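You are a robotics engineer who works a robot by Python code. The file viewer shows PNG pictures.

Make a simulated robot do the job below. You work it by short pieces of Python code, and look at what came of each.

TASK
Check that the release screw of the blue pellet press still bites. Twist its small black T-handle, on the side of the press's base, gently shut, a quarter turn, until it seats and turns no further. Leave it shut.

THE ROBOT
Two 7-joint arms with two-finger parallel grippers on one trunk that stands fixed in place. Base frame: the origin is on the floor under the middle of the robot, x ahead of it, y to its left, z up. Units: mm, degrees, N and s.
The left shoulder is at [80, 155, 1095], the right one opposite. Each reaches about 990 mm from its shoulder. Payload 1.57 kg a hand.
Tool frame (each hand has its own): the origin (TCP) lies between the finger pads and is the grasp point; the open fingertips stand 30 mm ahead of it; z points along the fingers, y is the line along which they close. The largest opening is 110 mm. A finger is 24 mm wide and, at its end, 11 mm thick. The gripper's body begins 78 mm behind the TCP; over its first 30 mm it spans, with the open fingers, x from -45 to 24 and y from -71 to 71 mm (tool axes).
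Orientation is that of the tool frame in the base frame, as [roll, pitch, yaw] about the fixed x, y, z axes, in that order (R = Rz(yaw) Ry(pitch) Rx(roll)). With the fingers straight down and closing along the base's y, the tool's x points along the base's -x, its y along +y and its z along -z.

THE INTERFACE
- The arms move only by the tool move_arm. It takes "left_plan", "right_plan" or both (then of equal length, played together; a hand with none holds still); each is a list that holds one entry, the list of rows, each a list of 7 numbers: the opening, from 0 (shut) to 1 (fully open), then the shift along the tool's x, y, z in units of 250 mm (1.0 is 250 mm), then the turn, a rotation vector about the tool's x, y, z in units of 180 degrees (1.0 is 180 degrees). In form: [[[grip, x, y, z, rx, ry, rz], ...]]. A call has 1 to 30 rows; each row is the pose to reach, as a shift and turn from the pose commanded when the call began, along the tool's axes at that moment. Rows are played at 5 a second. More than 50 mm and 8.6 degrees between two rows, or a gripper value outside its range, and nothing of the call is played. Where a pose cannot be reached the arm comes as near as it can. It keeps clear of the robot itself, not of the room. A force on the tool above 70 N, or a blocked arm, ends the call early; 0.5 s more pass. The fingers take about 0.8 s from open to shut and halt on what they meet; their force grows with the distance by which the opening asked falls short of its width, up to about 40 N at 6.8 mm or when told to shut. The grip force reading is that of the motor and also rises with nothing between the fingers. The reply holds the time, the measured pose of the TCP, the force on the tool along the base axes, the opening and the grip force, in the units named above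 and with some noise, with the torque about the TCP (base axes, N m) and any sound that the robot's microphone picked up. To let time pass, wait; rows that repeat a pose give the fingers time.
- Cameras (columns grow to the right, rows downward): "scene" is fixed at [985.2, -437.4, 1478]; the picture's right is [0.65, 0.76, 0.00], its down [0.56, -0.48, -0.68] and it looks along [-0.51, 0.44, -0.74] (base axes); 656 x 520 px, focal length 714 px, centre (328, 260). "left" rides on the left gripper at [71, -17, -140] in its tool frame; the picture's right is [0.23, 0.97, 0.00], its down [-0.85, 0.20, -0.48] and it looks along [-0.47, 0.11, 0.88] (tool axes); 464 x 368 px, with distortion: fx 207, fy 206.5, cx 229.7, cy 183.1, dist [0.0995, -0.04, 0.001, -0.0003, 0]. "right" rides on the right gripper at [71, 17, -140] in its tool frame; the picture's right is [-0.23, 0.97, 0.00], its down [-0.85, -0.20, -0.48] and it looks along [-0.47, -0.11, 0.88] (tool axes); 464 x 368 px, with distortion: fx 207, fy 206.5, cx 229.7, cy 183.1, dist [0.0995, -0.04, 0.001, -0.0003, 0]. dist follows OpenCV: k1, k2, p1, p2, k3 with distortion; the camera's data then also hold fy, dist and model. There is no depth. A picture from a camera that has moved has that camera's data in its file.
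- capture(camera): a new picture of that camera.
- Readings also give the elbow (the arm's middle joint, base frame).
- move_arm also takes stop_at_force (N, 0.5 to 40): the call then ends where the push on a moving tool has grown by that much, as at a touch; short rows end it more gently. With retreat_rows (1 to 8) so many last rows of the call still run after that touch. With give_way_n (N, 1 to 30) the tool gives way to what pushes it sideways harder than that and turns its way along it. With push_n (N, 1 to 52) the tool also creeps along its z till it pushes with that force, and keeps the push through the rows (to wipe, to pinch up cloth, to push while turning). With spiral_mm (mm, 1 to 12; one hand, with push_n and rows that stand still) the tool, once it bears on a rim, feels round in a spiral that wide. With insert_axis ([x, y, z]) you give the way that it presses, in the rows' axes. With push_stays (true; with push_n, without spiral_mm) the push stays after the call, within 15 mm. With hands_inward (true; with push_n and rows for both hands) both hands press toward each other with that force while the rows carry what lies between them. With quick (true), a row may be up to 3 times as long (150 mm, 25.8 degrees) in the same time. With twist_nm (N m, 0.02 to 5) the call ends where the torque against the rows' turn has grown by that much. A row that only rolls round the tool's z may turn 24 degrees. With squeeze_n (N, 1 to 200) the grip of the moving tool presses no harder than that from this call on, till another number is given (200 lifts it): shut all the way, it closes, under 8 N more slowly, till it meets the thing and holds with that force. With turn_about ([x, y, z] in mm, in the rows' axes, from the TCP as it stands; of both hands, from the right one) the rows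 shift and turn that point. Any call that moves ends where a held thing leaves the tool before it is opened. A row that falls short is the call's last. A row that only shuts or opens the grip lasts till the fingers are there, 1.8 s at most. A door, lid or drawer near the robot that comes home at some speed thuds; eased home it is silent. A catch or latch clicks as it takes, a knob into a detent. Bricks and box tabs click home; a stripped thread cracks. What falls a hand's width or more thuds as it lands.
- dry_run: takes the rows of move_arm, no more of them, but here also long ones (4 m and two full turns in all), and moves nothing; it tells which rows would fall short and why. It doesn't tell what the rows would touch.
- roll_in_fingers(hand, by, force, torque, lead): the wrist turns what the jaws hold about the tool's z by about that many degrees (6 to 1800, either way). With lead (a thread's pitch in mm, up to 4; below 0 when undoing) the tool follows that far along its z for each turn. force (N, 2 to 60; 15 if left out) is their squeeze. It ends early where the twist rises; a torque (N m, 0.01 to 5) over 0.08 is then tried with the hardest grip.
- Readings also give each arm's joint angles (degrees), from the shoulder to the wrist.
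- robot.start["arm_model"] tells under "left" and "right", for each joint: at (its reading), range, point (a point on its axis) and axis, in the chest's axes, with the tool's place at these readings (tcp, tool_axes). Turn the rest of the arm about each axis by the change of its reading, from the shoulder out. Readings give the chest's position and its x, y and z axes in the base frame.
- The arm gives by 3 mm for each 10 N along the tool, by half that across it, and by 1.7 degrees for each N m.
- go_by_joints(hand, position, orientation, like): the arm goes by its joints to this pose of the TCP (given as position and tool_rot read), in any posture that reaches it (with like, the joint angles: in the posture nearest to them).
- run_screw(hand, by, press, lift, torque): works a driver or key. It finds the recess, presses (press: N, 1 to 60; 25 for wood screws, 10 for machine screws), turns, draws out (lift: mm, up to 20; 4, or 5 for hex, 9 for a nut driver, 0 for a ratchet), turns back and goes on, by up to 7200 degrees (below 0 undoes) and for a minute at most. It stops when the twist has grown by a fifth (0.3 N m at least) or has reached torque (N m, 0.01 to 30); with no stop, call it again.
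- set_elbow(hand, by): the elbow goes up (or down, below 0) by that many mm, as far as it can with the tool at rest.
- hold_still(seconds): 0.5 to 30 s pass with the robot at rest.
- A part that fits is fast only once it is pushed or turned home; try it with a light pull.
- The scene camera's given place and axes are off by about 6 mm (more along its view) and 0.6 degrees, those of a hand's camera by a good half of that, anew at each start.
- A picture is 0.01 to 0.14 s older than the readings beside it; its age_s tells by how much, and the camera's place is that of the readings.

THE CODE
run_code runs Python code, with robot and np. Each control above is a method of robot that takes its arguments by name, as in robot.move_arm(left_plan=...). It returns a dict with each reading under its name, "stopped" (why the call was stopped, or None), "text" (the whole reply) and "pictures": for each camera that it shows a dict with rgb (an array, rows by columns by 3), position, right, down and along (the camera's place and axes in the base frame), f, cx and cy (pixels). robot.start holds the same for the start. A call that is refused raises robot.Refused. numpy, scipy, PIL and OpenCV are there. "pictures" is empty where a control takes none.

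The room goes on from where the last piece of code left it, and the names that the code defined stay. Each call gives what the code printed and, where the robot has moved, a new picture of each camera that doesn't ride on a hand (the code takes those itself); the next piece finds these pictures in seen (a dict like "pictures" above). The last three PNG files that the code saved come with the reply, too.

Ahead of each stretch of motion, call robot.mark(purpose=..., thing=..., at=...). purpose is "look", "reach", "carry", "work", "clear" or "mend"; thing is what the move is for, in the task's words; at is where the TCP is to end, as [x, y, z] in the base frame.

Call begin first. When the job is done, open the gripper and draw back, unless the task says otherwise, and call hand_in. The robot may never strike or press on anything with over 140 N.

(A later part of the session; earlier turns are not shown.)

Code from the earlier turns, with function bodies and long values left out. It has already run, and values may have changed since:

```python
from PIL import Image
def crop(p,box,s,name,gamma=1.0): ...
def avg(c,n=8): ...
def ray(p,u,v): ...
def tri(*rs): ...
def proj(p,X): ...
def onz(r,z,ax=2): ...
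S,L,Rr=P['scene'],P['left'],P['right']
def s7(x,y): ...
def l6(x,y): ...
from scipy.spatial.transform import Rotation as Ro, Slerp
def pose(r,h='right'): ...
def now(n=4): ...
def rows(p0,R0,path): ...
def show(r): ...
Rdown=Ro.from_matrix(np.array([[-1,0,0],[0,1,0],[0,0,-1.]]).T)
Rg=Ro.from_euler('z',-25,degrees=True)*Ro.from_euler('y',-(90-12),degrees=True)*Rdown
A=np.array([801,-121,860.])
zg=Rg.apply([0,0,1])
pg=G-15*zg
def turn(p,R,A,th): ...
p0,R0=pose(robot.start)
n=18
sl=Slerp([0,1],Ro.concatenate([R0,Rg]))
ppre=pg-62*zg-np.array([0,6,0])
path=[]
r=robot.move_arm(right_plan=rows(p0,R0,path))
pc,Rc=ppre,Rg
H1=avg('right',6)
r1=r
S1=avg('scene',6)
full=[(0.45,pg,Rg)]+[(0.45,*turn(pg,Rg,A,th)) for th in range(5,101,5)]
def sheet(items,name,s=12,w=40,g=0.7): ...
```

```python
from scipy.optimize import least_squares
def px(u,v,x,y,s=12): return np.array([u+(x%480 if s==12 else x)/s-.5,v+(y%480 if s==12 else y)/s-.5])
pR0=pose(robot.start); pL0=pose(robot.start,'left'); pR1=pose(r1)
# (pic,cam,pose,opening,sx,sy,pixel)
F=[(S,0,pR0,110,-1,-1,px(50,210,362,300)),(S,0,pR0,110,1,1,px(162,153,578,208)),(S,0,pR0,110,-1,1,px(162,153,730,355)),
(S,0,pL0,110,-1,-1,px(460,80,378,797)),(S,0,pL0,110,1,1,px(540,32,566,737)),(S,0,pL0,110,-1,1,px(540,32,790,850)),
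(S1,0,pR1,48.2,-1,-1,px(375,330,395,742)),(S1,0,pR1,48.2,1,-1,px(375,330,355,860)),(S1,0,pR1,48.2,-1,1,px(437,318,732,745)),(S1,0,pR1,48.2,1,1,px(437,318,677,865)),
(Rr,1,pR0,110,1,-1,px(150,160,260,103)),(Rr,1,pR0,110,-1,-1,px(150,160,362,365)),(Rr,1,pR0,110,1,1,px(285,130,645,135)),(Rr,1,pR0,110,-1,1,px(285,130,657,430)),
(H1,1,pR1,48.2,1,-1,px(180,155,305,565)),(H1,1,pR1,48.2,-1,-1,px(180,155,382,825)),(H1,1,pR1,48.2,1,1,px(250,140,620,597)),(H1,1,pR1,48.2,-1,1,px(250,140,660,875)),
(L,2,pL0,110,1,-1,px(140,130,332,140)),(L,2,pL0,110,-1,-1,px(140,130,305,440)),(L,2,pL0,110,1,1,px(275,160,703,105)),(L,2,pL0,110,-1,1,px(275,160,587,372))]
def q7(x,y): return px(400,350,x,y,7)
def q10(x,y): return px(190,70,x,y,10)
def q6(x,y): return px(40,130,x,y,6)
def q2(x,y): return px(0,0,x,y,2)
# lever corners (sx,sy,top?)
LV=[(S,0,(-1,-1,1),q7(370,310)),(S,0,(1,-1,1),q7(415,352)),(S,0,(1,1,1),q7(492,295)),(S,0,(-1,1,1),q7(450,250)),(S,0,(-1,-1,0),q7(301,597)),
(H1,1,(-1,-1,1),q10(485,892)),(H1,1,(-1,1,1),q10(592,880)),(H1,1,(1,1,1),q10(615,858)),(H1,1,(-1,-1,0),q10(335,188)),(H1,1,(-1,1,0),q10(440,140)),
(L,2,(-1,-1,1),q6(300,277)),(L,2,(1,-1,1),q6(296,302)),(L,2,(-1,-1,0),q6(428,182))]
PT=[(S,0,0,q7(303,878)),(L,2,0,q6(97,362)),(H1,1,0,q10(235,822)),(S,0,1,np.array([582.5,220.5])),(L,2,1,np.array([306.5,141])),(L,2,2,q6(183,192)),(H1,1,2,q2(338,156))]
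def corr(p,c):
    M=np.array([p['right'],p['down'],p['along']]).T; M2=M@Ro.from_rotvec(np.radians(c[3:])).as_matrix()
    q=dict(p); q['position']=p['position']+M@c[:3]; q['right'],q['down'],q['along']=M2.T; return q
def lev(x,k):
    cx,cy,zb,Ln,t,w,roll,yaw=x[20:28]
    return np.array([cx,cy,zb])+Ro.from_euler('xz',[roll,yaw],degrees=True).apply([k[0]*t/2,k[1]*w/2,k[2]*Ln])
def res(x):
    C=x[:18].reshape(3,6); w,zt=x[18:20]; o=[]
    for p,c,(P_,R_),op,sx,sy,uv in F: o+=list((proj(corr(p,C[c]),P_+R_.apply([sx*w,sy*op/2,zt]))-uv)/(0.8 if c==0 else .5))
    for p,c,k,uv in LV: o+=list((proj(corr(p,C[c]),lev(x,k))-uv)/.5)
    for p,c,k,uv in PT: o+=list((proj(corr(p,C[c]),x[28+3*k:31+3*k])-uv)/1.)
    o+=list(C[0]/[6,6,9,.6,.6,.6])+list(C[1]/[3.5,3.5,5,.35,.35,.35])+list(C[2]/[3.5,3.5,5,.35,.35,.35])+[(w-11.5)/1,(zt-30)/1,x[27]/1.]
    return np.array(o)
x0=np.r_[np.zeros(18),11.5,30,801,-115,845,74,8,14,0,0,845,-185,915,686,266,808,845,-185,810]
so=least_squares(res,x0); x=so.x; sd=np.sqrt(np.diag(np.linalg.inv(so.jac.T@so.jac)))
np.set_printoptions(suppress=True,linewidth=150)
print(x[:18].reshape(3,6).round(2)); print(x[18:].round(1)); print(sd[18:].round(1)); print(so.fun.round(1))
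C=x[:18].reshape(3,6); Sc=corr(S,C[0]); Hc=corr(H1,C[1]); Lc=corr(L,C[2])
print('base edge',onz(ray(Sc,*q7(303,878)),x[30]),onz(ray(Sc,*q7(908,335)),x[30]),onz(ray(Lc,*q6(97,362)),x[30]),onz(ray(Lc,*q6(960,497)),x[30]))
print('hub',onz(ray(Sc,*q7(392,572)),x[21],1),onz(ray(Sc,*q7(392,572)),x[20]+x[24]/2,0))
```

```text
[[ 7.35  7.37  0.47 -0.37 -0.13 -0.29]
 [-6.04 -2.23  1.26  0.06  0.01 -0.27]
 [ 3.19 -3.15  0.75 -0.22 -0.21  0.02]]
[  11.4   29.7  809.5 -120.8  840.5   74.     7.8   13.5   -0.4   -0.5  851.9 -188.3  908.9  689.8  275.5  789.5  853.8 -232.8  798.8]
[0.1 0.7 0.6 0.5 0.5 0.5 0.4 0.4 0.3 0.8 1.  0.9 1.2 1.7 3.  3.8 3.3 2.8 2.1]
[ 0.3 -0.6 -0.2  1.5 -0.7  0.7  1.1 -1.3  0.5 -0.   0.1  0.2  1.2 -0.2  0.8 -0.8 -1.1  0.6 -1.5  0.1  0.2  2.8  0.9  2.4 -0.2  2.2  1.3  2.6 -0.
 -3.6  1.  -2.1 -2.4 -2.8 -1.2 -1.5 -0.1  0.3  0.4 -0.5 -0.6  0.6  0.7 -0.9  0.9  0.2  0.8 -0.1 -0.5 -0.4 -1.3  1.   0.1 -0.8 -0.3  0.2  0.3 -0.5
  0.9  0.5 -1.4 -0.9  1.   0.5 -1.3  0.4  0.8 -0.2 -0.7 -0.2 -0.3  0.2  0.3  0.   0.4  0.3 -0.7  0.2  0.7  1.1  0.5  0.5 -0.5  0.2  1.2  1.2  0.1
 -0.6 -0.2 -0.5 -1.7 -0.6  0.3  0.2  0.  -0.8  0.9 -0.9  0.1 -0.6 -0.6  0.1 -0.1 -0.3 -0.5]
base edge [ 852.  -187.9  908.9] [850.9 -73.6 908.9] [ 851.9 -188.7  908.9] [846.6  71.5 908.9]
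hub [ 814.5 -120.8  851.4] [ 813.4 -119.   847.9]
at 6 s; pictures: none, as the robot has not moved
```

```python
for p,(P_,R_) in [(Rr,pR0),(H1,pR1)]:
    print(R_.inv().apply(p['position']-P_).round(1),R_.inv().apply(p['along']).round(4),R_.inv().apply(p['right']).round(4))
print('hex',onz(ray(Hc,*q10(565,432)),-120.8,1),onz(ray(Hc,*q10(515,140)),-120.8,1))
print('hex side',onz(ray(Hc,*q10(645,172)),850,0),onz(ray(Hc,*q10(678,322)),850,0))
print('base bottom',[onz(ray(Hc,*q2(u,v)),851,0) for u,v in[(338,156),(375,141),(680,0)]], 'top',[onz(ray(Hc,*q2(u,v)),851,0) for u,v in[(427,304),(927,227)]])
am=robot.start['arm_model']['right']; cp=np.array(robot.start['chest position']); ca=np.array(robot.start['chest axes']).T
def fk(q):
    T=np.eye(4); el=None
    for i in range(7):
        a=np.array(am['axis'][i]);a/=np.linalg.norm(a);pt=np.array(am['point'][i])
        if i==3: el=cp+ca@(T[:3,:3]@pt+T[:3,3])
        Rm=Ro.from_rotvec(a*np.radians(q[i]-am['at'][i])).as_matrix(); M=np.eye(4);M[:3,:3]=Rm;M[:3,3]=pt-Rm@pt;T=T@M
    return cp+ca@(T[:3,:3]@np.array(am['tcp'])+T[:3,3]),Ro.from_matrix(ca@T[:3,:3]@np.array(am['tool_axes']).T),el
rg=np.array(am['range'])
def ik(p,R,q0):
    f=lambda q:np.r_[fk(q)[0]-p,np.degrees((fk(q)[1]*R.inv()).as_rotvec())*4,0.02*(q-q0)]
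    s=least_squares(f,np.clip(q0,rg[:,0]+3.1,rg[:,1]-3.1),bounds=(rg[:,0]+3,rg[:,1]-3)); return s.x,np.abs(s.fun[:6]).max()
q=np.array(r1['right_joint angles']); print(fk(q)[0])
A=np.array([809.5,-120.8,850.5]); pg=A+[0,0,38]-16*zg
for th in range(0,101,10):
    q,e=ik(*turn(pg,Rg,A,th),q); print(th,q.round(),round(e,2),fk(q)[2].round())
```

```text
[  72.2   17.7 -139. ] [-0.4672 -0.1072  0.8776] [-0.2292  0.9734 -0.0032]
[  70.3   18.1 -140.2] [-0.4664 -0.1094  0.8777] [-0.2275  0.9738  0.0006]
hex [ 837.5 -120.8  868.1] [ 838.6 -120.8  837. ]
hex side [ 850.  -110.6  842.8] [ 850.  -109.7  859.2]
base bottom [array([ 851. , -229.6,  799.7]), array([ 851. , -196.5,  800. ]), array([851. , -23.4, 798.7])] top [array([ 851. , -188.1,  908. ]), array([851. ,  57.1, 910.9])]
[727.45899507 -94.87617714 920.70549034]
0 [ -20.   63.   -9.   99. -134.   63.  165.] 0.0 [ 428.  -60. 1254.]
10 [ -13.   60.   -1.  101. -139.   62.  169.] 0.0 [ 431. -105. 1267.]
20 [   0.   59.   13.  102. -145.   63.  169.] 0.0 [ 435. -177. 1266.]
30 [  13.   60.   26.  104. -150.   62.  169.] 0.0 [ 431. -243. 1251.]
40 [  24.   63.   38.  105. -155.   60.  169.] 0.0 [ 422. -301. 1226.]
50 [  33.   67.   48.  105. -158.   57.  169.] 0.0 [ 408. -351. 1193.]
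60 [  42.   75.   59.  105. -161.   54.  165.] 0.2 [ 387. -398. 1138.]
70 [  52.   95.   78.  105. -161.   54.  146.] 0.79 [ 348. -431. 1010.]
80 [  55.   99.   80.  104. -160.   48.  149.] 0.0 [ 331. -438.  984.]
90 [  58.  102.   82.  103. -159.   42.  151.] 0.0 [ 315. -441.  959.]
100 [  60.  106.   84.  102. -157.   35.  154.] 0.0 [ 300. -440.  934.]
at 6 s; pictures: none, as the robot has not moved
```

```python
A=np.array([809.5,-120.8,851.3]); pc=np.array([731.7,-93.5,917.9]); Rc=Rg
for pit,sk in [(12,25),(20,25),(28,25),(12,30),(20,30),(5,25)]:
    Rt=Ro.from_euler('z',-sk,degrees=True)*Ro.from_euler('y',-(90-pit),degrees=True)*Rdown
    pt=A+[0,0,40]-16*Rt.apply([0,0,1])
    full=[(0.45,pt,Rt)]+[(0.45,*turn(pt,Rt,A,th)) for th in range(5,146,5)]
    print(pit,sk,robot.dry_run(right_plan=rows(pc,Rc,full))['text'][:400])
    q=np.array(r1['right_joint angles'])
    for th in range(0,91,10):
        q,e=ik(*turn(pt,Rt,A,th),q)
        if th%30==0: print('   ',th,q.round(),round(e,2),fk(q)[2].round())
```

```text
12 25 every row is in reach
    0 [ -20.   63.   -9.   99. -134.   63.  164.] 0.0 [ 427.  -60. 1256.]
    30 [  13.   59.   26.  104. -150.   62.  169.] 0.0 [ 430. -243. 1254.]
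    60 [  41.   73.   56.  105. -161.   53.  168.] 0.06 [ 389. -393. 1153.]
    90 [  58.  101.   81.  103. -159.   41.  153.] 0.0 [ 316. -444.  967.]
20 25 every row is in reach
    0 [ -19.   59.   -8.   99. -131.   54.  159.] 0.0 [ 418.  -74. 1280.]
    30 [  12.   55.   23.  104. -147.   49.  169.] 0.0 [ 417. -242. 1281.]
    60 [  42.   69.   54.  104. -158.   40.  169.] 0.0 [ 378. -399. 1179.]
    90 [  57.   89.   70.  100. -161.   24.  168.] 0.0 [ 323. -460. 1040.]
28 25 every row is in reach
    0 [ -18.   56.   -7.   98. -124.   44.  151.] 0.01 [ 411.  -88. 1299.]
    30 [  10.   51.   18.  102. -144.   34.  169.] 0.01 [ 405. -234. 1304.]
    60 [  42.   65.   51.  101. -156.   26.  169.] 0.0 [ 371. -400. 1200.]
    90 [  57.   86.   67.   95. -159.   10.  169.] 0.0 [ 324. -463. 1058.]
12 30 every row is in reach
    0 [ -21.   64.   -8.   95. -127.   64.  160.] 0.0 [ 428.  -53. 1249.]
    30 [   7.   58.   21.  101. -141.   60.  169.] 0.01 [ 430. -212. 1266.]
    60 [  37.   69.   53.  104. -152.   52.  169.] 0.0 [ 397. -372. 1183.]
    90 [  53.   86.   70.  102. -155.   37.  169.] 0.0 [ 343. -447. 1063.]
20 30 every row is in reach
    0 [ -19.   60.   -6.   96. -123.   56.  154.] 0.0 [ 421.  -68. 1273.]
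    30 [   5.   53.   16.  101. -138.   46.  169.] 0.01 [ 417. -207. 1294.]
    60 [  38.   65.   50.  102. -149.   38.  169.] 0.0 [ 386. -377. 1208.]
    90 [  54.   83.   67.   99. -152.   23.  169.] 0.0 [ 337. -454. 1082.]
5 25 right hand would fall short: row 17, 18, 19, 30 (row 17: joint 5, 7 at its end (1 is at the shoulder); short by 6.0 mm and 5.0 degrees; another posture of the arm reaches the last pose)
    0 [ -21.   67.  -11.   97. -136.   71.  168.] 0.0 [ 434.  -48. 1232.]
    30 [  13.   64.   28.  103. -153.   72.  169.] 0.0 [ 442. -240. 1227.]
    60 [  38.   75.   56.  105. -161.   63.  169.] 4.94 [ 404. -375. 1144.]
    90 [  56.  112.   92.  104. -161.   54.  141.] 5.8 [ 314. -409.  905.]
at 6 s; pictures: scene
```

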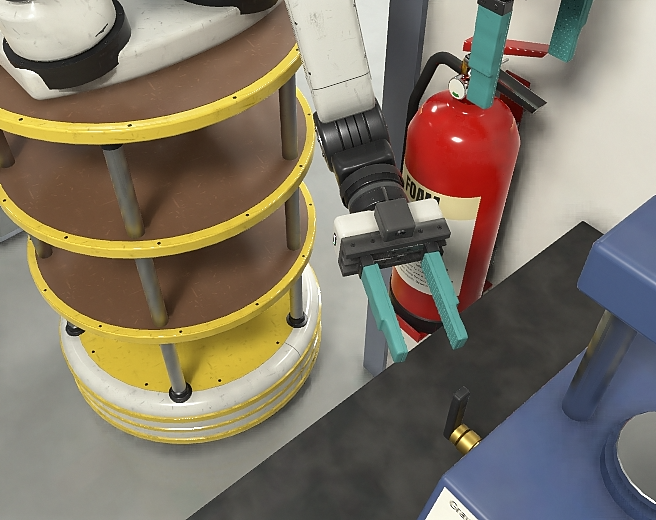

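```python
Rg2=Ro.from_euler('z',-30,degrees=True)*Ro.from_euler('y',-(90-18),degrees=True)*Rdown
z2=Rg2.apply([0,0,1]); G=A+[0,0.3,42]; pg=G-16*z2
sl=Slerp([0,1],Ro.concatenate([Rc,Rg2])); mid=pg-42*z2
path=[];n=10
for i in range(1,n+1):
    t=i/n; s=t*t*(3-2*t)
    p=(1-s)**2*pc+2*s*(1-s)*mid+s*s*pg; k=min(1,s*1.4)
    path.append((0.45-0.10*k,p,sl(k)))
    print(sl(k).inv().apply(G-p).round(1),end=' ')
robot.mark(purpose='reach',thing='black T-handle of the release screw',at=[float(v) for v in pg])
r=robot.move_arm(right_plan=rows(pc,Rc,path)); show(r); r2=r
pc,Rc=pg,Rg2; print(pg,Rg2.as_euler('xyz',degrees=True))
H2=avg('right',6); S2=avg('scene',4)
crop(H2,(180,70,300,200),8,'a.png',0.6); crop(S2,(380,320,520,470),6,'b.png',0.7)
H2c=corr(H2,C[1])
print('tcp by camera',H2['position']-Rg2.apply([71,17,-140]))
for k in [(-1,-1,1),(-1,1,1),(1,1,1),(-1,-1,0),(-1,1,0)]: print(k,((proj(H2c,lev(x,k))-[180,70]+.5)*8).round())
```

```text
[ 6.6  8.  83.7] [ 5.6  6.8 79.3] [ 4.2  5.3 72.7] [ 2.7  3.8 64.1] [ 1.3  2.5 54.2] [ 0.2  1.6 43.7] [-0.1  0.7 33.4] [-0.   0.2 24.6] [-0.   0.  18.3] [ 0.  0. 16.] {'stopped': None, 'clock': 7.8, 'right_position': [795.5, -113.8, 894.7], 'right_tool_rot': [179.6, 72.1, 149.7], 'right_wrist_force': [0.0, -0.1, -0.1], 'right_ft_torque': [0.0, 0.02, -0.01], 'right_opening': 38.3, 'right_grip_force': 0.1, 'right_joint angles': [-19.8, 60.5, -6.8, 97.2, -124.4, 58.5, 156.8], 'right_elbow': [419.9, -65.5, 1272.6], "right joints allow a turn about the tool's z of": [60.0, -360.0]}
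[ 796.32177434 -112.89154787  898.24427191] [-180.   72.  150.]
tcp by camera [ 794.61025078 -113.96649131  896.56263344]
(-1, -1, 1) [ 446. 1046.]
(-1, 1, 1) [ 556. 1042.]
(1, 1, 1) [ 591. 1017.]
(-1, -1, 0) [283. 333.]
(-1, 1, 0) [396. 291.]
at 8 s; pictures: scene, a.png, b.png
```

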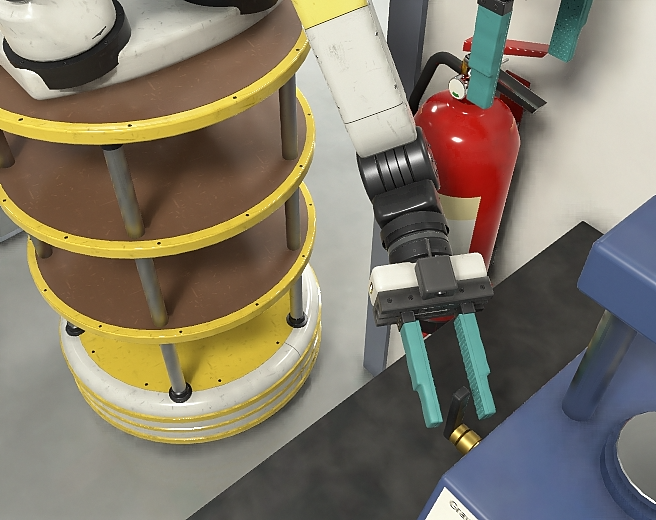

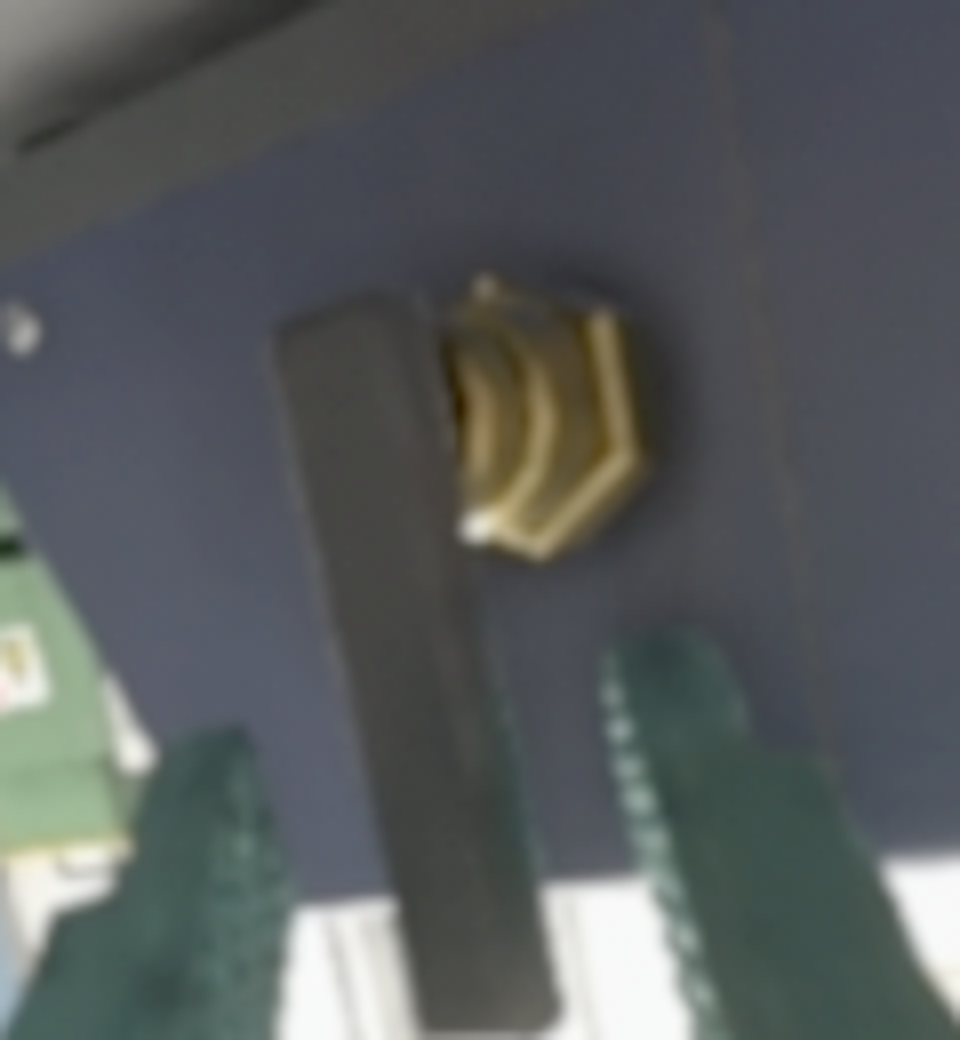

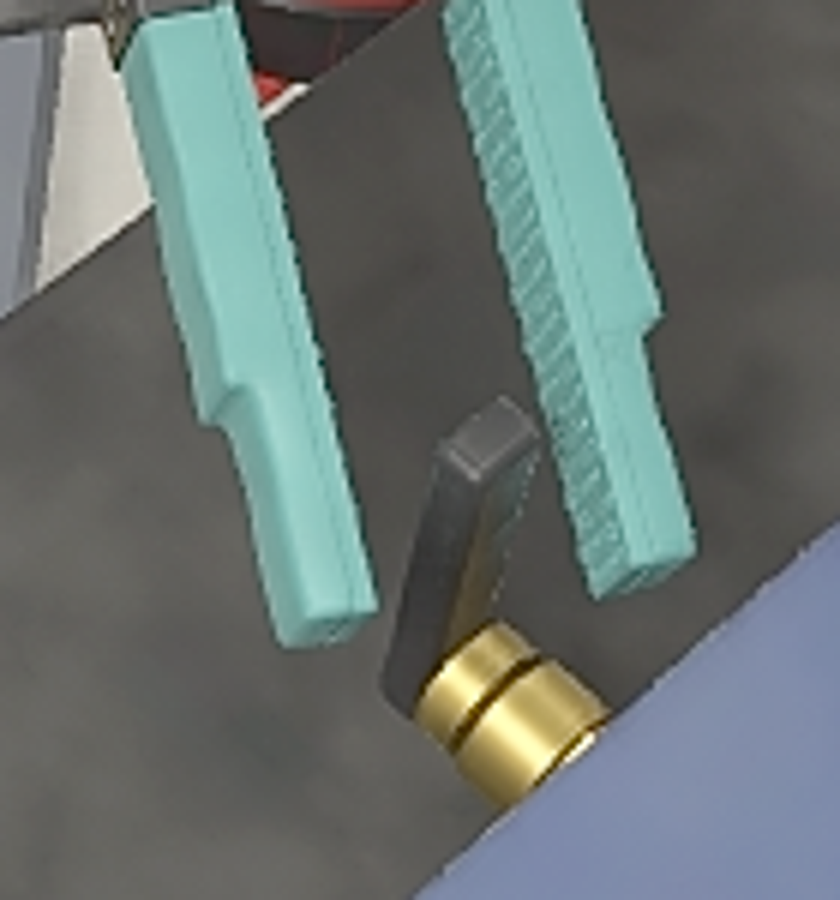

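```python
def q8(x,y): return px(180,70,x,y,8)
def s6(x,y): return px(380,320,x,y,6)
pR2=(np.array([795.2,-113.8,896.0]),pose(r2)[1])
def handcam(p,P_,R_,sg=1):
    q=dict(p); al=np.array([-.4668,-.1083*sg,.8777]); ri=np.array([-.2275*sg,.9738,0]); al/=np.linalg.norm(al); ri-=al*(ri@al); ri/=np.linalg.norm(ri)
    q['position']=P_+R_.apply([71,17*sg,-140]); q['along']=R_.apply(al); q['right']=R_.apply(ri); q['down']=R_.apply(np.cross(al,ri)); return q
poses=[pR0,pL0,(np.array([731.7,-93.5,917.9]),pR1[1]),pR2]; ops=[110,110,48.2,38.3]
def pidx(ps): return 0 if ps is pR0 else 1 if ps is pL0 else 2
vid=lambda p: None if (p is S or p is S1) else 0 if p is Rr else 1 if p is L else 2
F2=[(vid(p),pidx(ps),sx,sy,uv) for p,c,ps,op,sx,sy,uv in F]+[(3,3,1,-1,q8(246,727)),(3,3,1,1,q8(598,642)),(None,3,-1,-1,s6(379,606)),(None,3,-1,1,s6(633,568)),(None,3,1,1,s6(595,602)),(None,3,1,-1,s6(347,642))]
LV2=[(vid(p),k,uv) for p,c,k,uv in LV]+[(3,(-1,-1,1),q8(422,1035)),(3,(-1,1,1),q8(538,1033)),(3,(1,1,1),q8(563,1013)),(3,(-1,-1,0),q8(270,325)),(3,(-1,1,0),q8(378,283))]
PT2=[(vid(p),k,uv) for p,c,k,uv in PT]
HX=[(3,1,q8(541,560)),(3,-1,q8(483,275)),(2,1,q10(567,430)),(2,-1,q10(515,140))]
def res2(x):
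    C=x[:18].reshape(3,6); w,zt=x[18:20]; o=[]; D=x[37:65].reshape(4,7)
    ps=[(P_+d[:3],Ro.from_rotvec(np.radians(d[3:6]))*R_) for (P_,R_),d in zip(poses,D)]
    cam={None:corr(S,C[0]),0:corr(handcam(Rr,*ps[0]),C[1]),1:corr(handcam(L,*ps[1],-1),C[2]),2:corr(handcam(Rr,*ps[2]),C[1]),3:corr(handcam(Rr,*ps[3]),C[1])}
    for v,i,sx,sy,uv in F2: o+=list((proj(cam[v],ps[i][0]+ps[i][1].apply([sx*w,sy*(ops[i]+D[i,6])/2,zt+(x[67] if i>1 else 0)]))-uv)/.6)
    for v,k,uv in LV2: o+=list((proj(cam[v],lev(x,k))-uv)/.5)
    for v,k,uv in PT2: o+=list((proj(cam[v],x[28+3*k:31+3*k])-uv)/1.)
    for v,k,uv in HX: o+=list((proj(cam[v],[x[65],x[21]+30*np.radians(x[27]),x[66]+k*x[68]])-uv)/.6)
    o+=list((proj(cam[None],[x[20]+x[24]/2+.5,x[21],x[66]])-q7(393,570))/.7)
    o+=list(C[0]/[6,6,9,.6,.6,.6])+list(C[1]/[3.5,3.5,5,.35,.35,.35])+list(C[2]/[3.5,3.5,5,.35,.35,.35])+[(w-11.5)/1,(zt-30)/1,(x[27]-.5)/.7,x[67]/3]+list((D/[.8,.8,.8,.1,.1,.1,.5]).ravel())
    return np.array(o)
so2=least_squares(res2,np.r_[x,np.zeros(28),838,851.5,0,15.5]); x2=so2.x
print(x2[:18].reshape(3,6).round(2)); print(x2[18:37].round(1)); print(x2[37:65].reshape(4,7).round(2),x2[65:].round(1)); print(np.sqrt((so2.fun**2).mean()),np.abs(so2.fun).max())
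Pn=pR2[0]+x2[58:61]; Rn=Ro.from_rotvec(np.radians(x2[61:64]))*pR2[1]
An=np.array([x2[20],x2[21],x2[66]]); Gn=lev(x2,(0,0,(891-x2[22])/x2[23]))
print(Pn,An,An-Pn,'bar in tool',Rn.inv().apply(Gn-Pn))
```

```text
[[ 8.26  8.17  2.45 -0.29 -0.2  -0.21]
 [-5.27 -2.29 -0.34  0.16  0.03 -0.26]
 [ 0.69 -3.36 -0.11 -0.04  0.08  0.19]]
[  11.5   29.7  808.6 -119.9  839.2   73.9    7.6   13.6   -0.1   -0.   850.9 -187.5  907.5  688.7  276.3  788.1  852.5 -231.6  797.4]
[[ 0.07  0.69  0.32  0.03  0.    0.02  0.6 ]
 [-0.03 -0.79 -0.66  0.03 -0.01 -0.01  0.22]
 [-0.36 -0.48 -0.48  0.02 -0.   -0.    0.99]
 [ 0.16  0.53  0.94 -0.05  0.02 -0.    0.66]] [837.3 851.   -0.   15.6]
0.6377263722907595 1.9704623831604011
[ 795.35837844 -113.26807997  896.93872988] [ 808.5630761  -119.85490362  850.97248546] [ 13.20469767  -6.58682365 -45.96624442] bar in tool [ 1.13702591  0.92712381 15.81167551]
at 8 s; pictures: none, as the robot has not moved
```

```python
A=An.copy(); A[2]=850.6; pc=Pn.copy(); Rc=Rn
pn=pc+Rc.apply([0,0.9,0])
robot.mark(purpose='reach',thing='black T-handle of the release screw',at=[float(v) for v in pn])
r=robot.move_arm(right_plan=rows(pc,Rc,[(0.2,pn,Rc),(0,pn,Rc),(0,pn,Rc),(0,pn,Rc)]),squeeze_n=16); show(r); pc=pn
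print(r['text'])
H3=avg('right',4); S3=avg('scene',3)
crop(H3,(180,80,300,210),7,'a.png',0.6); crop(S3,(380,320,520,470),6,'b.png',0.7)
print(robot.dry_run(right_plan=rows(pc,Rc,[(0,*turn(pc,Rc,A,th)) for th in np.linspace(3.2,96,30)]))['text'])
```

```text
{'stopped': None, 'clock': 9.8, 'right_position': [796.3, -113.5, 897.6], 'right_tool_rot': [179.4, 71.8, 149.2], 'right_wrist_force': [-3.2, -1.6, 0.9], 'right_mean force': [-2.87, -1.12, 0.41], 'right_ft_torque': [-0.02, 0.14, -0.02], 'right_opening': 18.6, 'right_grip_force': 15.8, 'right_joint angles': [-19.8, 60.4, -6.7, 96.9, -123.9, 58.3, 156.4], 'right_elbow': [419.9, -65.5, 1272.6], "right joints allow a turn about the tool's z of": [60.0, -360.0]}
clock: 9.8
left_position: [661.5, 91.2, 1109.4]
left_tool_rot: [-179.9, -0.1, -180.0]
left_wrist_force: [-0.3, -0.8, -0.3]
left_mean force: [-0.19, 0.37, -0.15]
left_ft_torque: [-0.02, 0.0, 0.01]
left_opening: 110.0
left_grip_force: 0.0
left_joint angles: [-10.9, 32.3, -1.1, 74.7, -8.8, 74.7, 12.5]
left_elbow: [316.5, 159.4, 1408.9]
right_position: [796.3, -113.5, 897.6]
right_tool_rot: [179.4, 71.8, 149.2]
right_wrist_force: [-3.2, -1.6, 0.9]
right_mean force: [-2.87, -1.12, 0.41]
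right_ft_torque: [-0.02, 0.14, -0.02]
right_opening: 18.6
right_grip_force: 15.8
right_joint angles: [-19.8, 60.4, -6.7, 96.9, -123.9, 58.3, 156.4]
right_elbow: [419.9, -65.5, 1272.6]
right joints allow a turn about the tool's z of: [60.0, -360.0]
chest position: [83.6, -0.4, 1093.9]
chest axes: [[1.0, 0.0, -0.0037], [0.0, 1.0, -0.0002], [0.0037, 0.0002, 1.0]]
every row is in reach
at 10 s; pictures: scene, a.png, b.png
```

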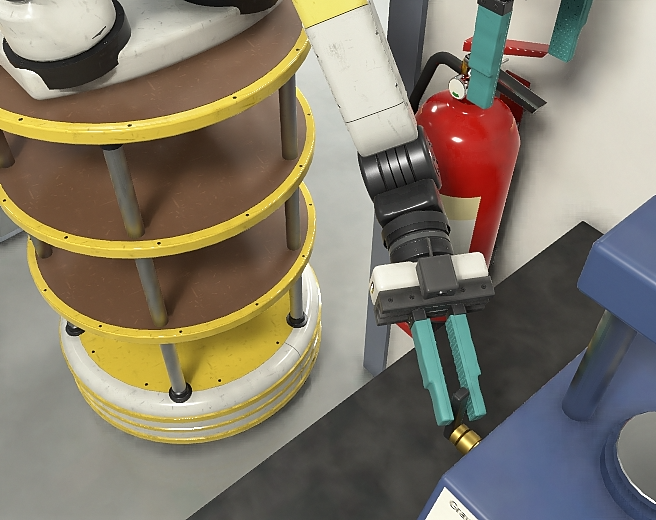

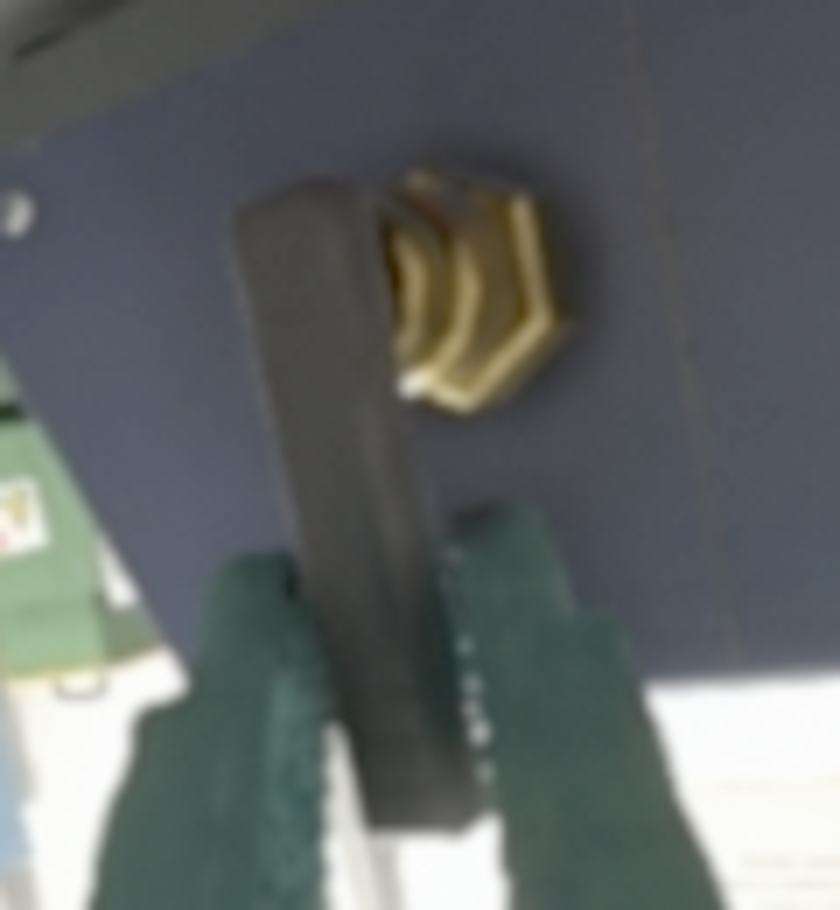

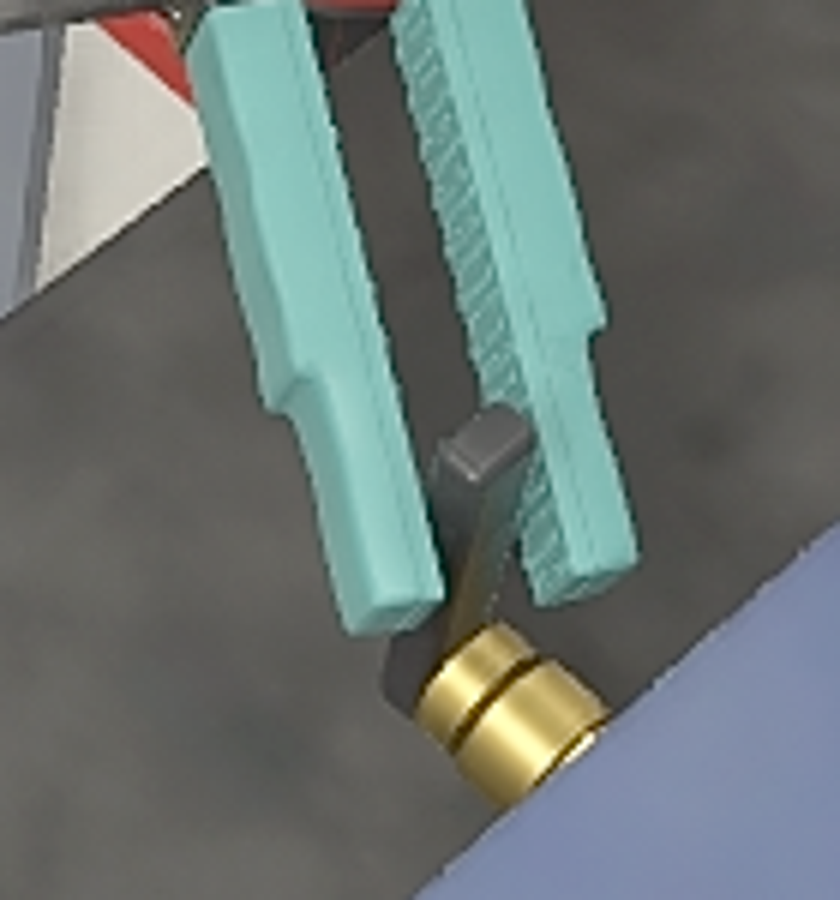

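```python
p_g,R_g=pc.copy(),Rc
ax_t=R_g.inv().apply([1,0,0]); ta=[float(v) for v in R_g.inv().apply(A-p_g)]
def trows(ths): return [[[0.,0.,0.,0.]+[float(v) for v in ax_t*t/180] for t in ths]]
def rep(r):
    P_,R_=pose(r); rv=np.degrees((R_*R_g.inv()).as_rotvec()); d=P_-A; d0=p_g-A
    f=np.array(r.get('right_mean force',r['right_wrist_force'])); t=np.array(r['right_ft_torque'])
    print('stopped',r['stopped'],'| rot',rv.round(1),'pos angle',round(np.degrees(np.arctan2(-d[1],d[2])-np.arctan2(-d0[1],d0[2])),1),'r',round(np.hypot(d[1],d[2]),1),'F',f,'T',t,'T axis',round((t+np.cross(d/1000,f))[0],3))
    print([l for l in r['text'].split('\n') if not l.startswith(('left','chest'))])
v=np.r_[0.7,1.3,2,2.6,np.full(22,3.1),2.6,2,1.5,1.1]; ths=np.cumsum(v); ths*=80/ths[-1]
robot.mark(purpose='work',thing='black T-handle of the release screw',at=[float(v) for v in turn(p_g,R_g,A,90)[0]])
r=robot.move_arm(right_plan=trows(ths),turn_about=ta,twist_nm=0.6,stop_at_force=16); rep(r)
H4=avg('right',4); S4=avg('scene',3)
crop(H4,(130,50,350,230),4,'a.png',0.6); crop(S4,(340,330,520,500),5,'b.png',0.7)
```

```text
stopped None | rot [79.8  0.1 -0.2] pos angle 81.4 r 48.1 F [-4.  -3.2 -0.6] T [-0.21  0.14  0.19] T axis -0.136
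['clock: 16.2', 'right_position: [795.7, -165.7, 865.2]', 'right_tool_rot: [121.6, 0.9, 105.3]', 'right_wrist_force: [-4.0, -3.2, -0.6]', 'right_ft_torque: [-0.21, 0.14, 0.19]', 'right_opening: 18.6', 'right_grip_force: 15.3', 'right_joint angles: [51.6, 79.2, 66.0, 102.3, -151.4, 33.7, 164.9]', 'right_elbow: [347.8, -443.4, 1107.3]', "right joints allow a turn about the tool's z of: [60.0, -360.0]"]
at 16 s; pictures: scene, a.png, b.png
```

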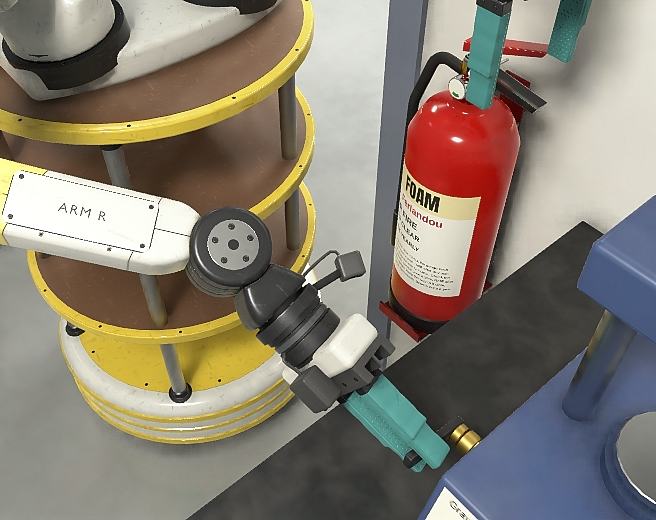

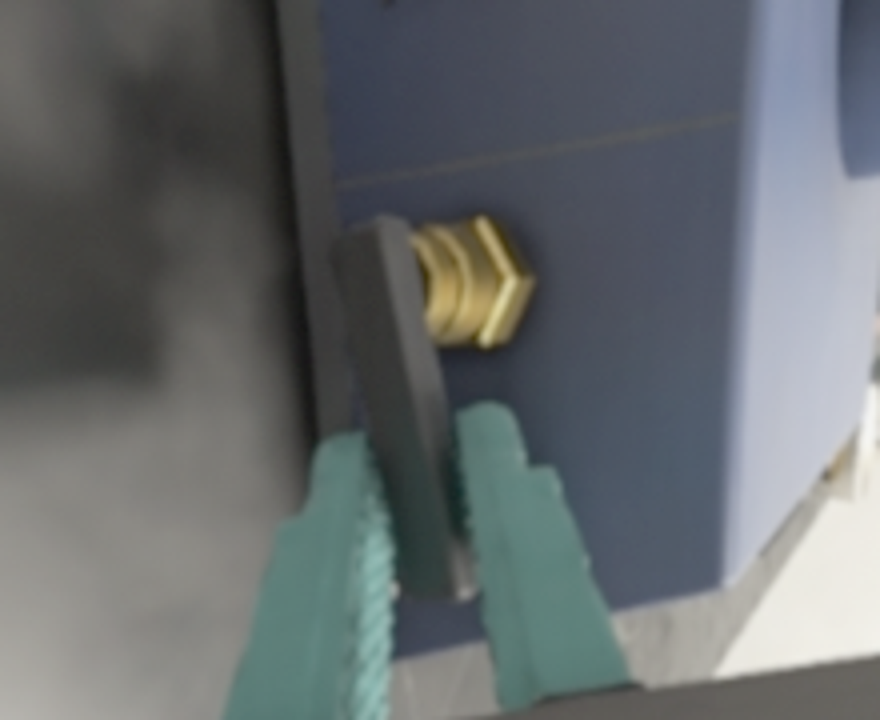

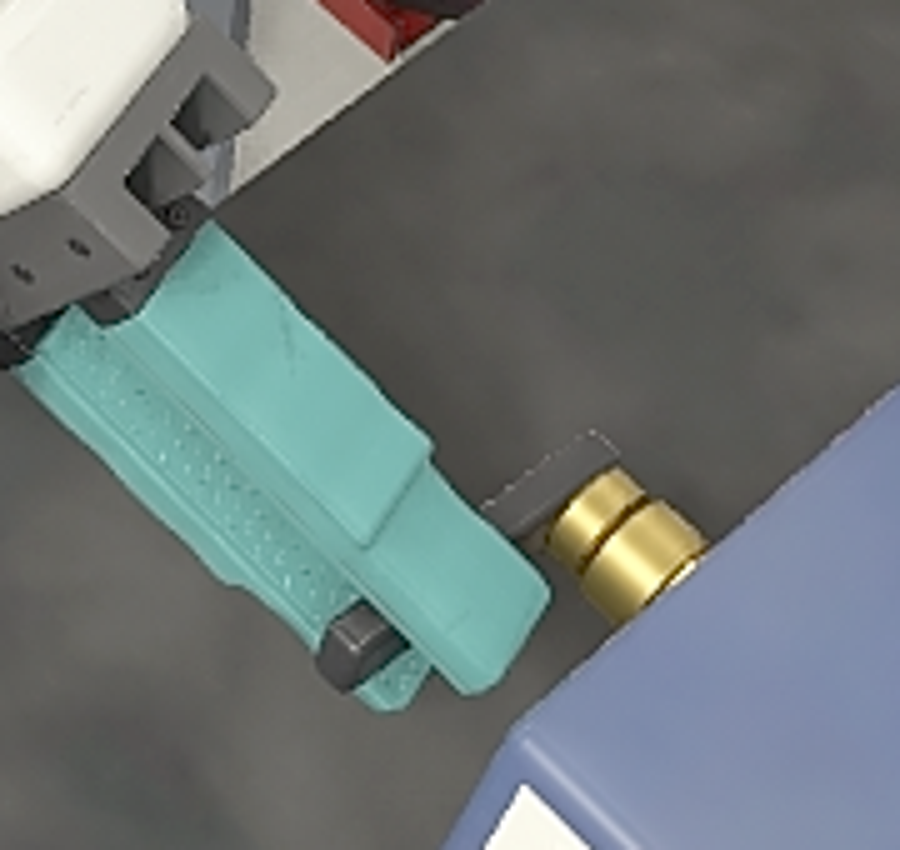

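```python
ths=np.cumsum(np.r_[np.full(5,1.2),np.full(15,0.8)])
r=robot.move_arm(right_plan=trows(ths),turn_about=ta,twist_nm=0.25,stop_at_force=7); rep(r); r5=r
H5=avg('right',4); S5=avg('scene',3)
crop(H5,(130,50,350,230),4,'a.png',0.6); crop(S5,(340,330,520,500),5,'b.png',0.7)
Sc=corr(S,x2[:6])
def levat(k,th): return An+Ro.from_euler('x',th,degrees=True).apply(lev(x2,k)-An)
for th in (80,85,90,95): print(th,[((proj(Sc,levat(k,th))-[340,330]+.5)*5).round() for k in[(-1,1,1),(1,1,1),(1,-1,1),(-1,-1,1)]])
```

```text
stopped stopped in row 13 (right hand): the torque grew by the amount asked; the commanded pose is now the measured one | rot [90.6  0.3  0.2] pos angle 91.8 r 48.6 F [-1.  -0.7 -0.9] T [-0.28  0.13  0.27] T axis -0.232
['clock: 19.8', 'right_position: [795.3, -168.1, 856.7]', 'right_tool_rot: [118.6, -9.5, 105.9]', 'right_wrist_force: [-1.0, -0.7, -0.9]', 'right_ft_torque: [-0.28, 0.13, 0.27]', 'right_opening: 18.7', 'right_grip_force: 15.7', 'right_joint angles: [58.6, 95.6, 79.7, 100.4, -142.6, 33.2, 145.4]', 'right_elbow: [314.6, -454.8, 1002.7]', "right joints allow a turn about the tool's z of: [50.0, -360.0]", 'stopped in row 13 (right hand): the torque grew by the amount asked; the commanded pose is now the measured one']
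80 [array([335., 617.]), array([365., 646.]), array([349., 688.]), array([320., 658.])]
85 [array([328., 634.]), array([357., 664.]), array([346., 702.]), array([317., 672.])]
90 [array([322., 651.]), array([351., 680.]), array([345., 714.]), array([316., 684.])]
95 [array([318., 666.]), array([347., 695.]), array([346., 724.]), array([317., 695.])]
at 20 s; pictures: scene, a.png, b.png
```

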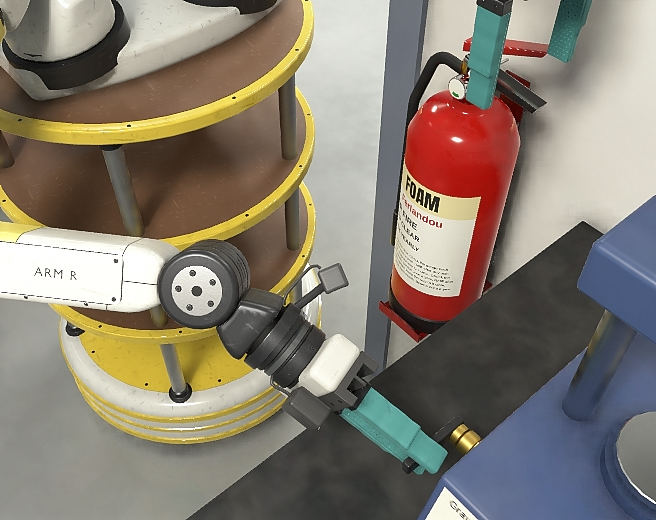

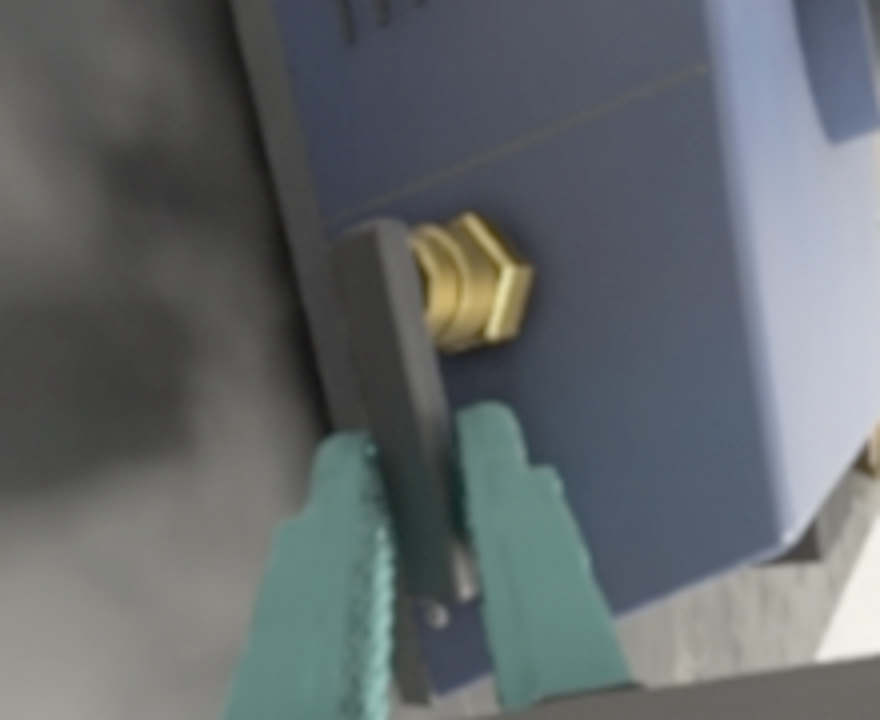

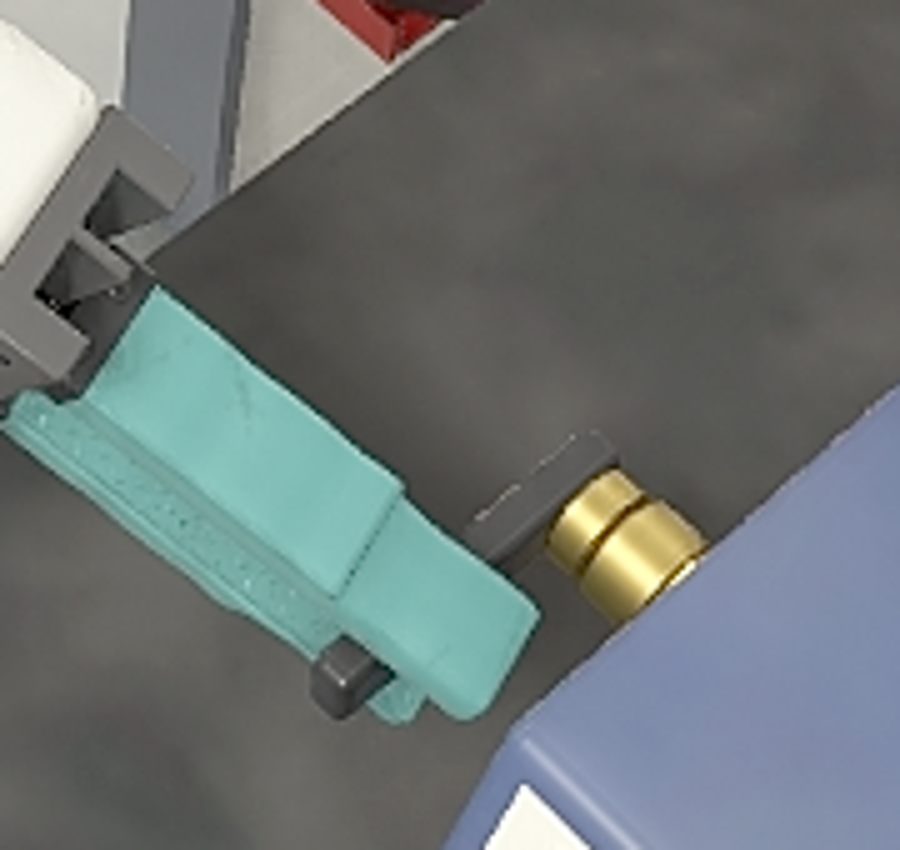

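```python
from PIL import ImageDraw
S5=avg('scene',8); H5=avg('right',8)
def over(p,pcor,box,s,name,ths):
    a=((p['rgb']/255.)**.6*255).astype(np.uint8); im=Image.fromarray(a).crop(box); im=im.resize((im.width*s,im.height*s),Image.BICUBIC); d=ImageDraw.Draw(im)
    for th,col in ths:
        for k in [(a,b,c) for a in(-1,1) for b in(-1,1) for c in(0,1)]:
            u,v=(proj(pcor,levat(k,th))-box[:2]+.5)*s; d.ellipse((u-3,v-3,u+3,v+3),fill=col)
    im.save(name)
over(S5,Sc,(395,405,485,485),11,'a.png',[(85,'blue'),(90,'red')])
over(H5,corr(H5,x2[6:12]),(190,90,290,210),8,'b.png',[(85,'blue'),(90,'red')])
```

```text
at 20 s; pictures: a.png, b.png
```

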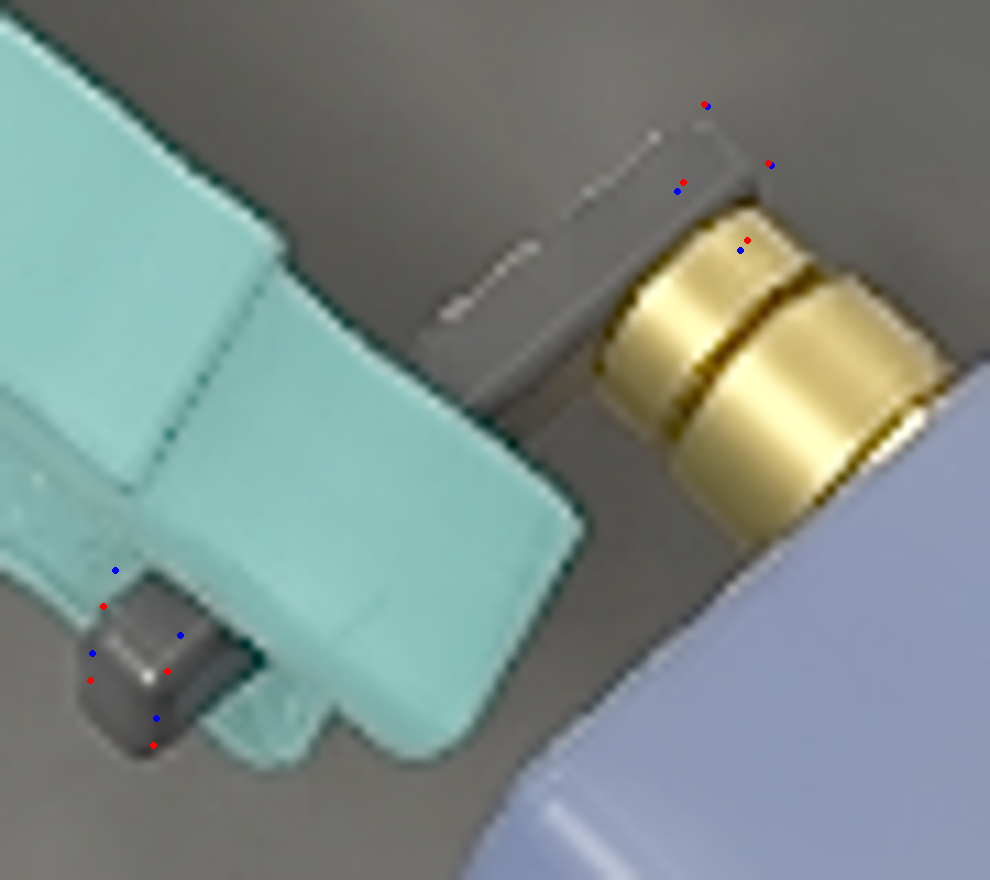

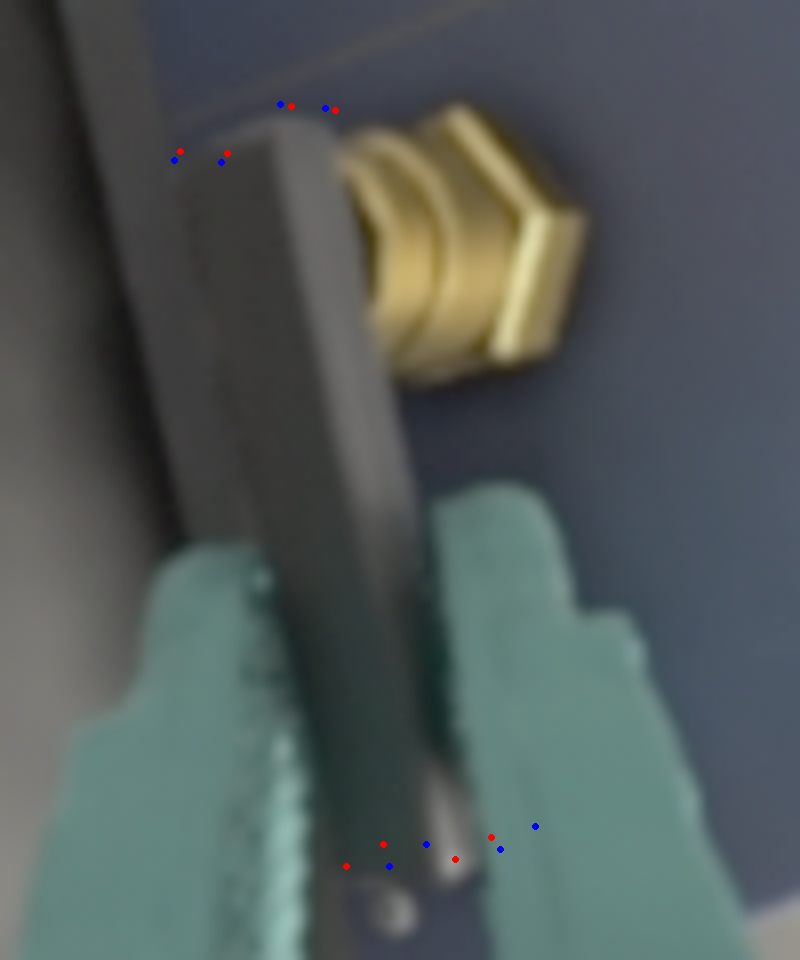

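```python
pc,Rc=pose(r5)
rw=[[0.36,0,0,0,0,0,0]]
n=9
for i in range(1,n+1):
    t=i/n; s=t*t*(3-2*t); d=130*s
    rw.append([float(0.36+0.64*np.clip((d-35)/85,0,1)),0,0,-d/250,0,0,0])
dr=robot.dry_run(right_plan=[rw])['text']; print(dr)
if 'every row is in reach' in dr:
    robot.mark(purpose='clear',thing='black T-handle of the release screw',at=[float(v) for v in pc+Rc.apply([0,0,-130])])
    r=robot.move_arm(right_plan=[rw]); print(r['text'])
    S6=avg('scene',8); H6=avg('right',6)
    over(S6,Sc,(395,405,485,485),11,'a.png',[(85,'blue'),(90,'red')])
    crop(H6,(0,0,464,368),2,'b.png',0.8)
```

```text
every row is in reach
clock: 23.4
left_position: [661.6, 89.7, 1108.0]
left_tool_rot: [180.0, -0.1, -180.0]
left_wrist_force: [0.2, 0.8, -0.7]
left_ft_torque: [0.01, 0.0, 0.01]
left_opening: 110.0
left_grip_force: 0.0
left_joint angles: [-10.9, 32.4, -1.1, 74.6, -8.8, 74.7, 12.4]
left_elbow: [319.5, 161.8, 1408.9]
right_position: [689.0, -207.3, 917.7]
right_tool_rot: [118.2, -10.2, 105.4]
right_wrist_force: [1.2, 0.3, 0.6]
right_ft_torque: [-0.01, 0.0, -0.02]
right_opening: 110.0
right_grip_force: 0.0
right_joint angles: [74.2, 91.5, 84.5, 121.8, -139.1, 40.1, 146.1]
right_elbow: [225.1, -515.1, 1022.7]
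right joints allow a turn about the tool's z of: [50.0, -360.0]
chest position: [83.8, -0.2, 1094.8]
chest axes: [[1.0, 0.0, -0.0034], [0.0, 1.0, 0.001], [0.0034, -0.001, 1.0]]
at 23 s; pictures: scene, a.png, b.png
```

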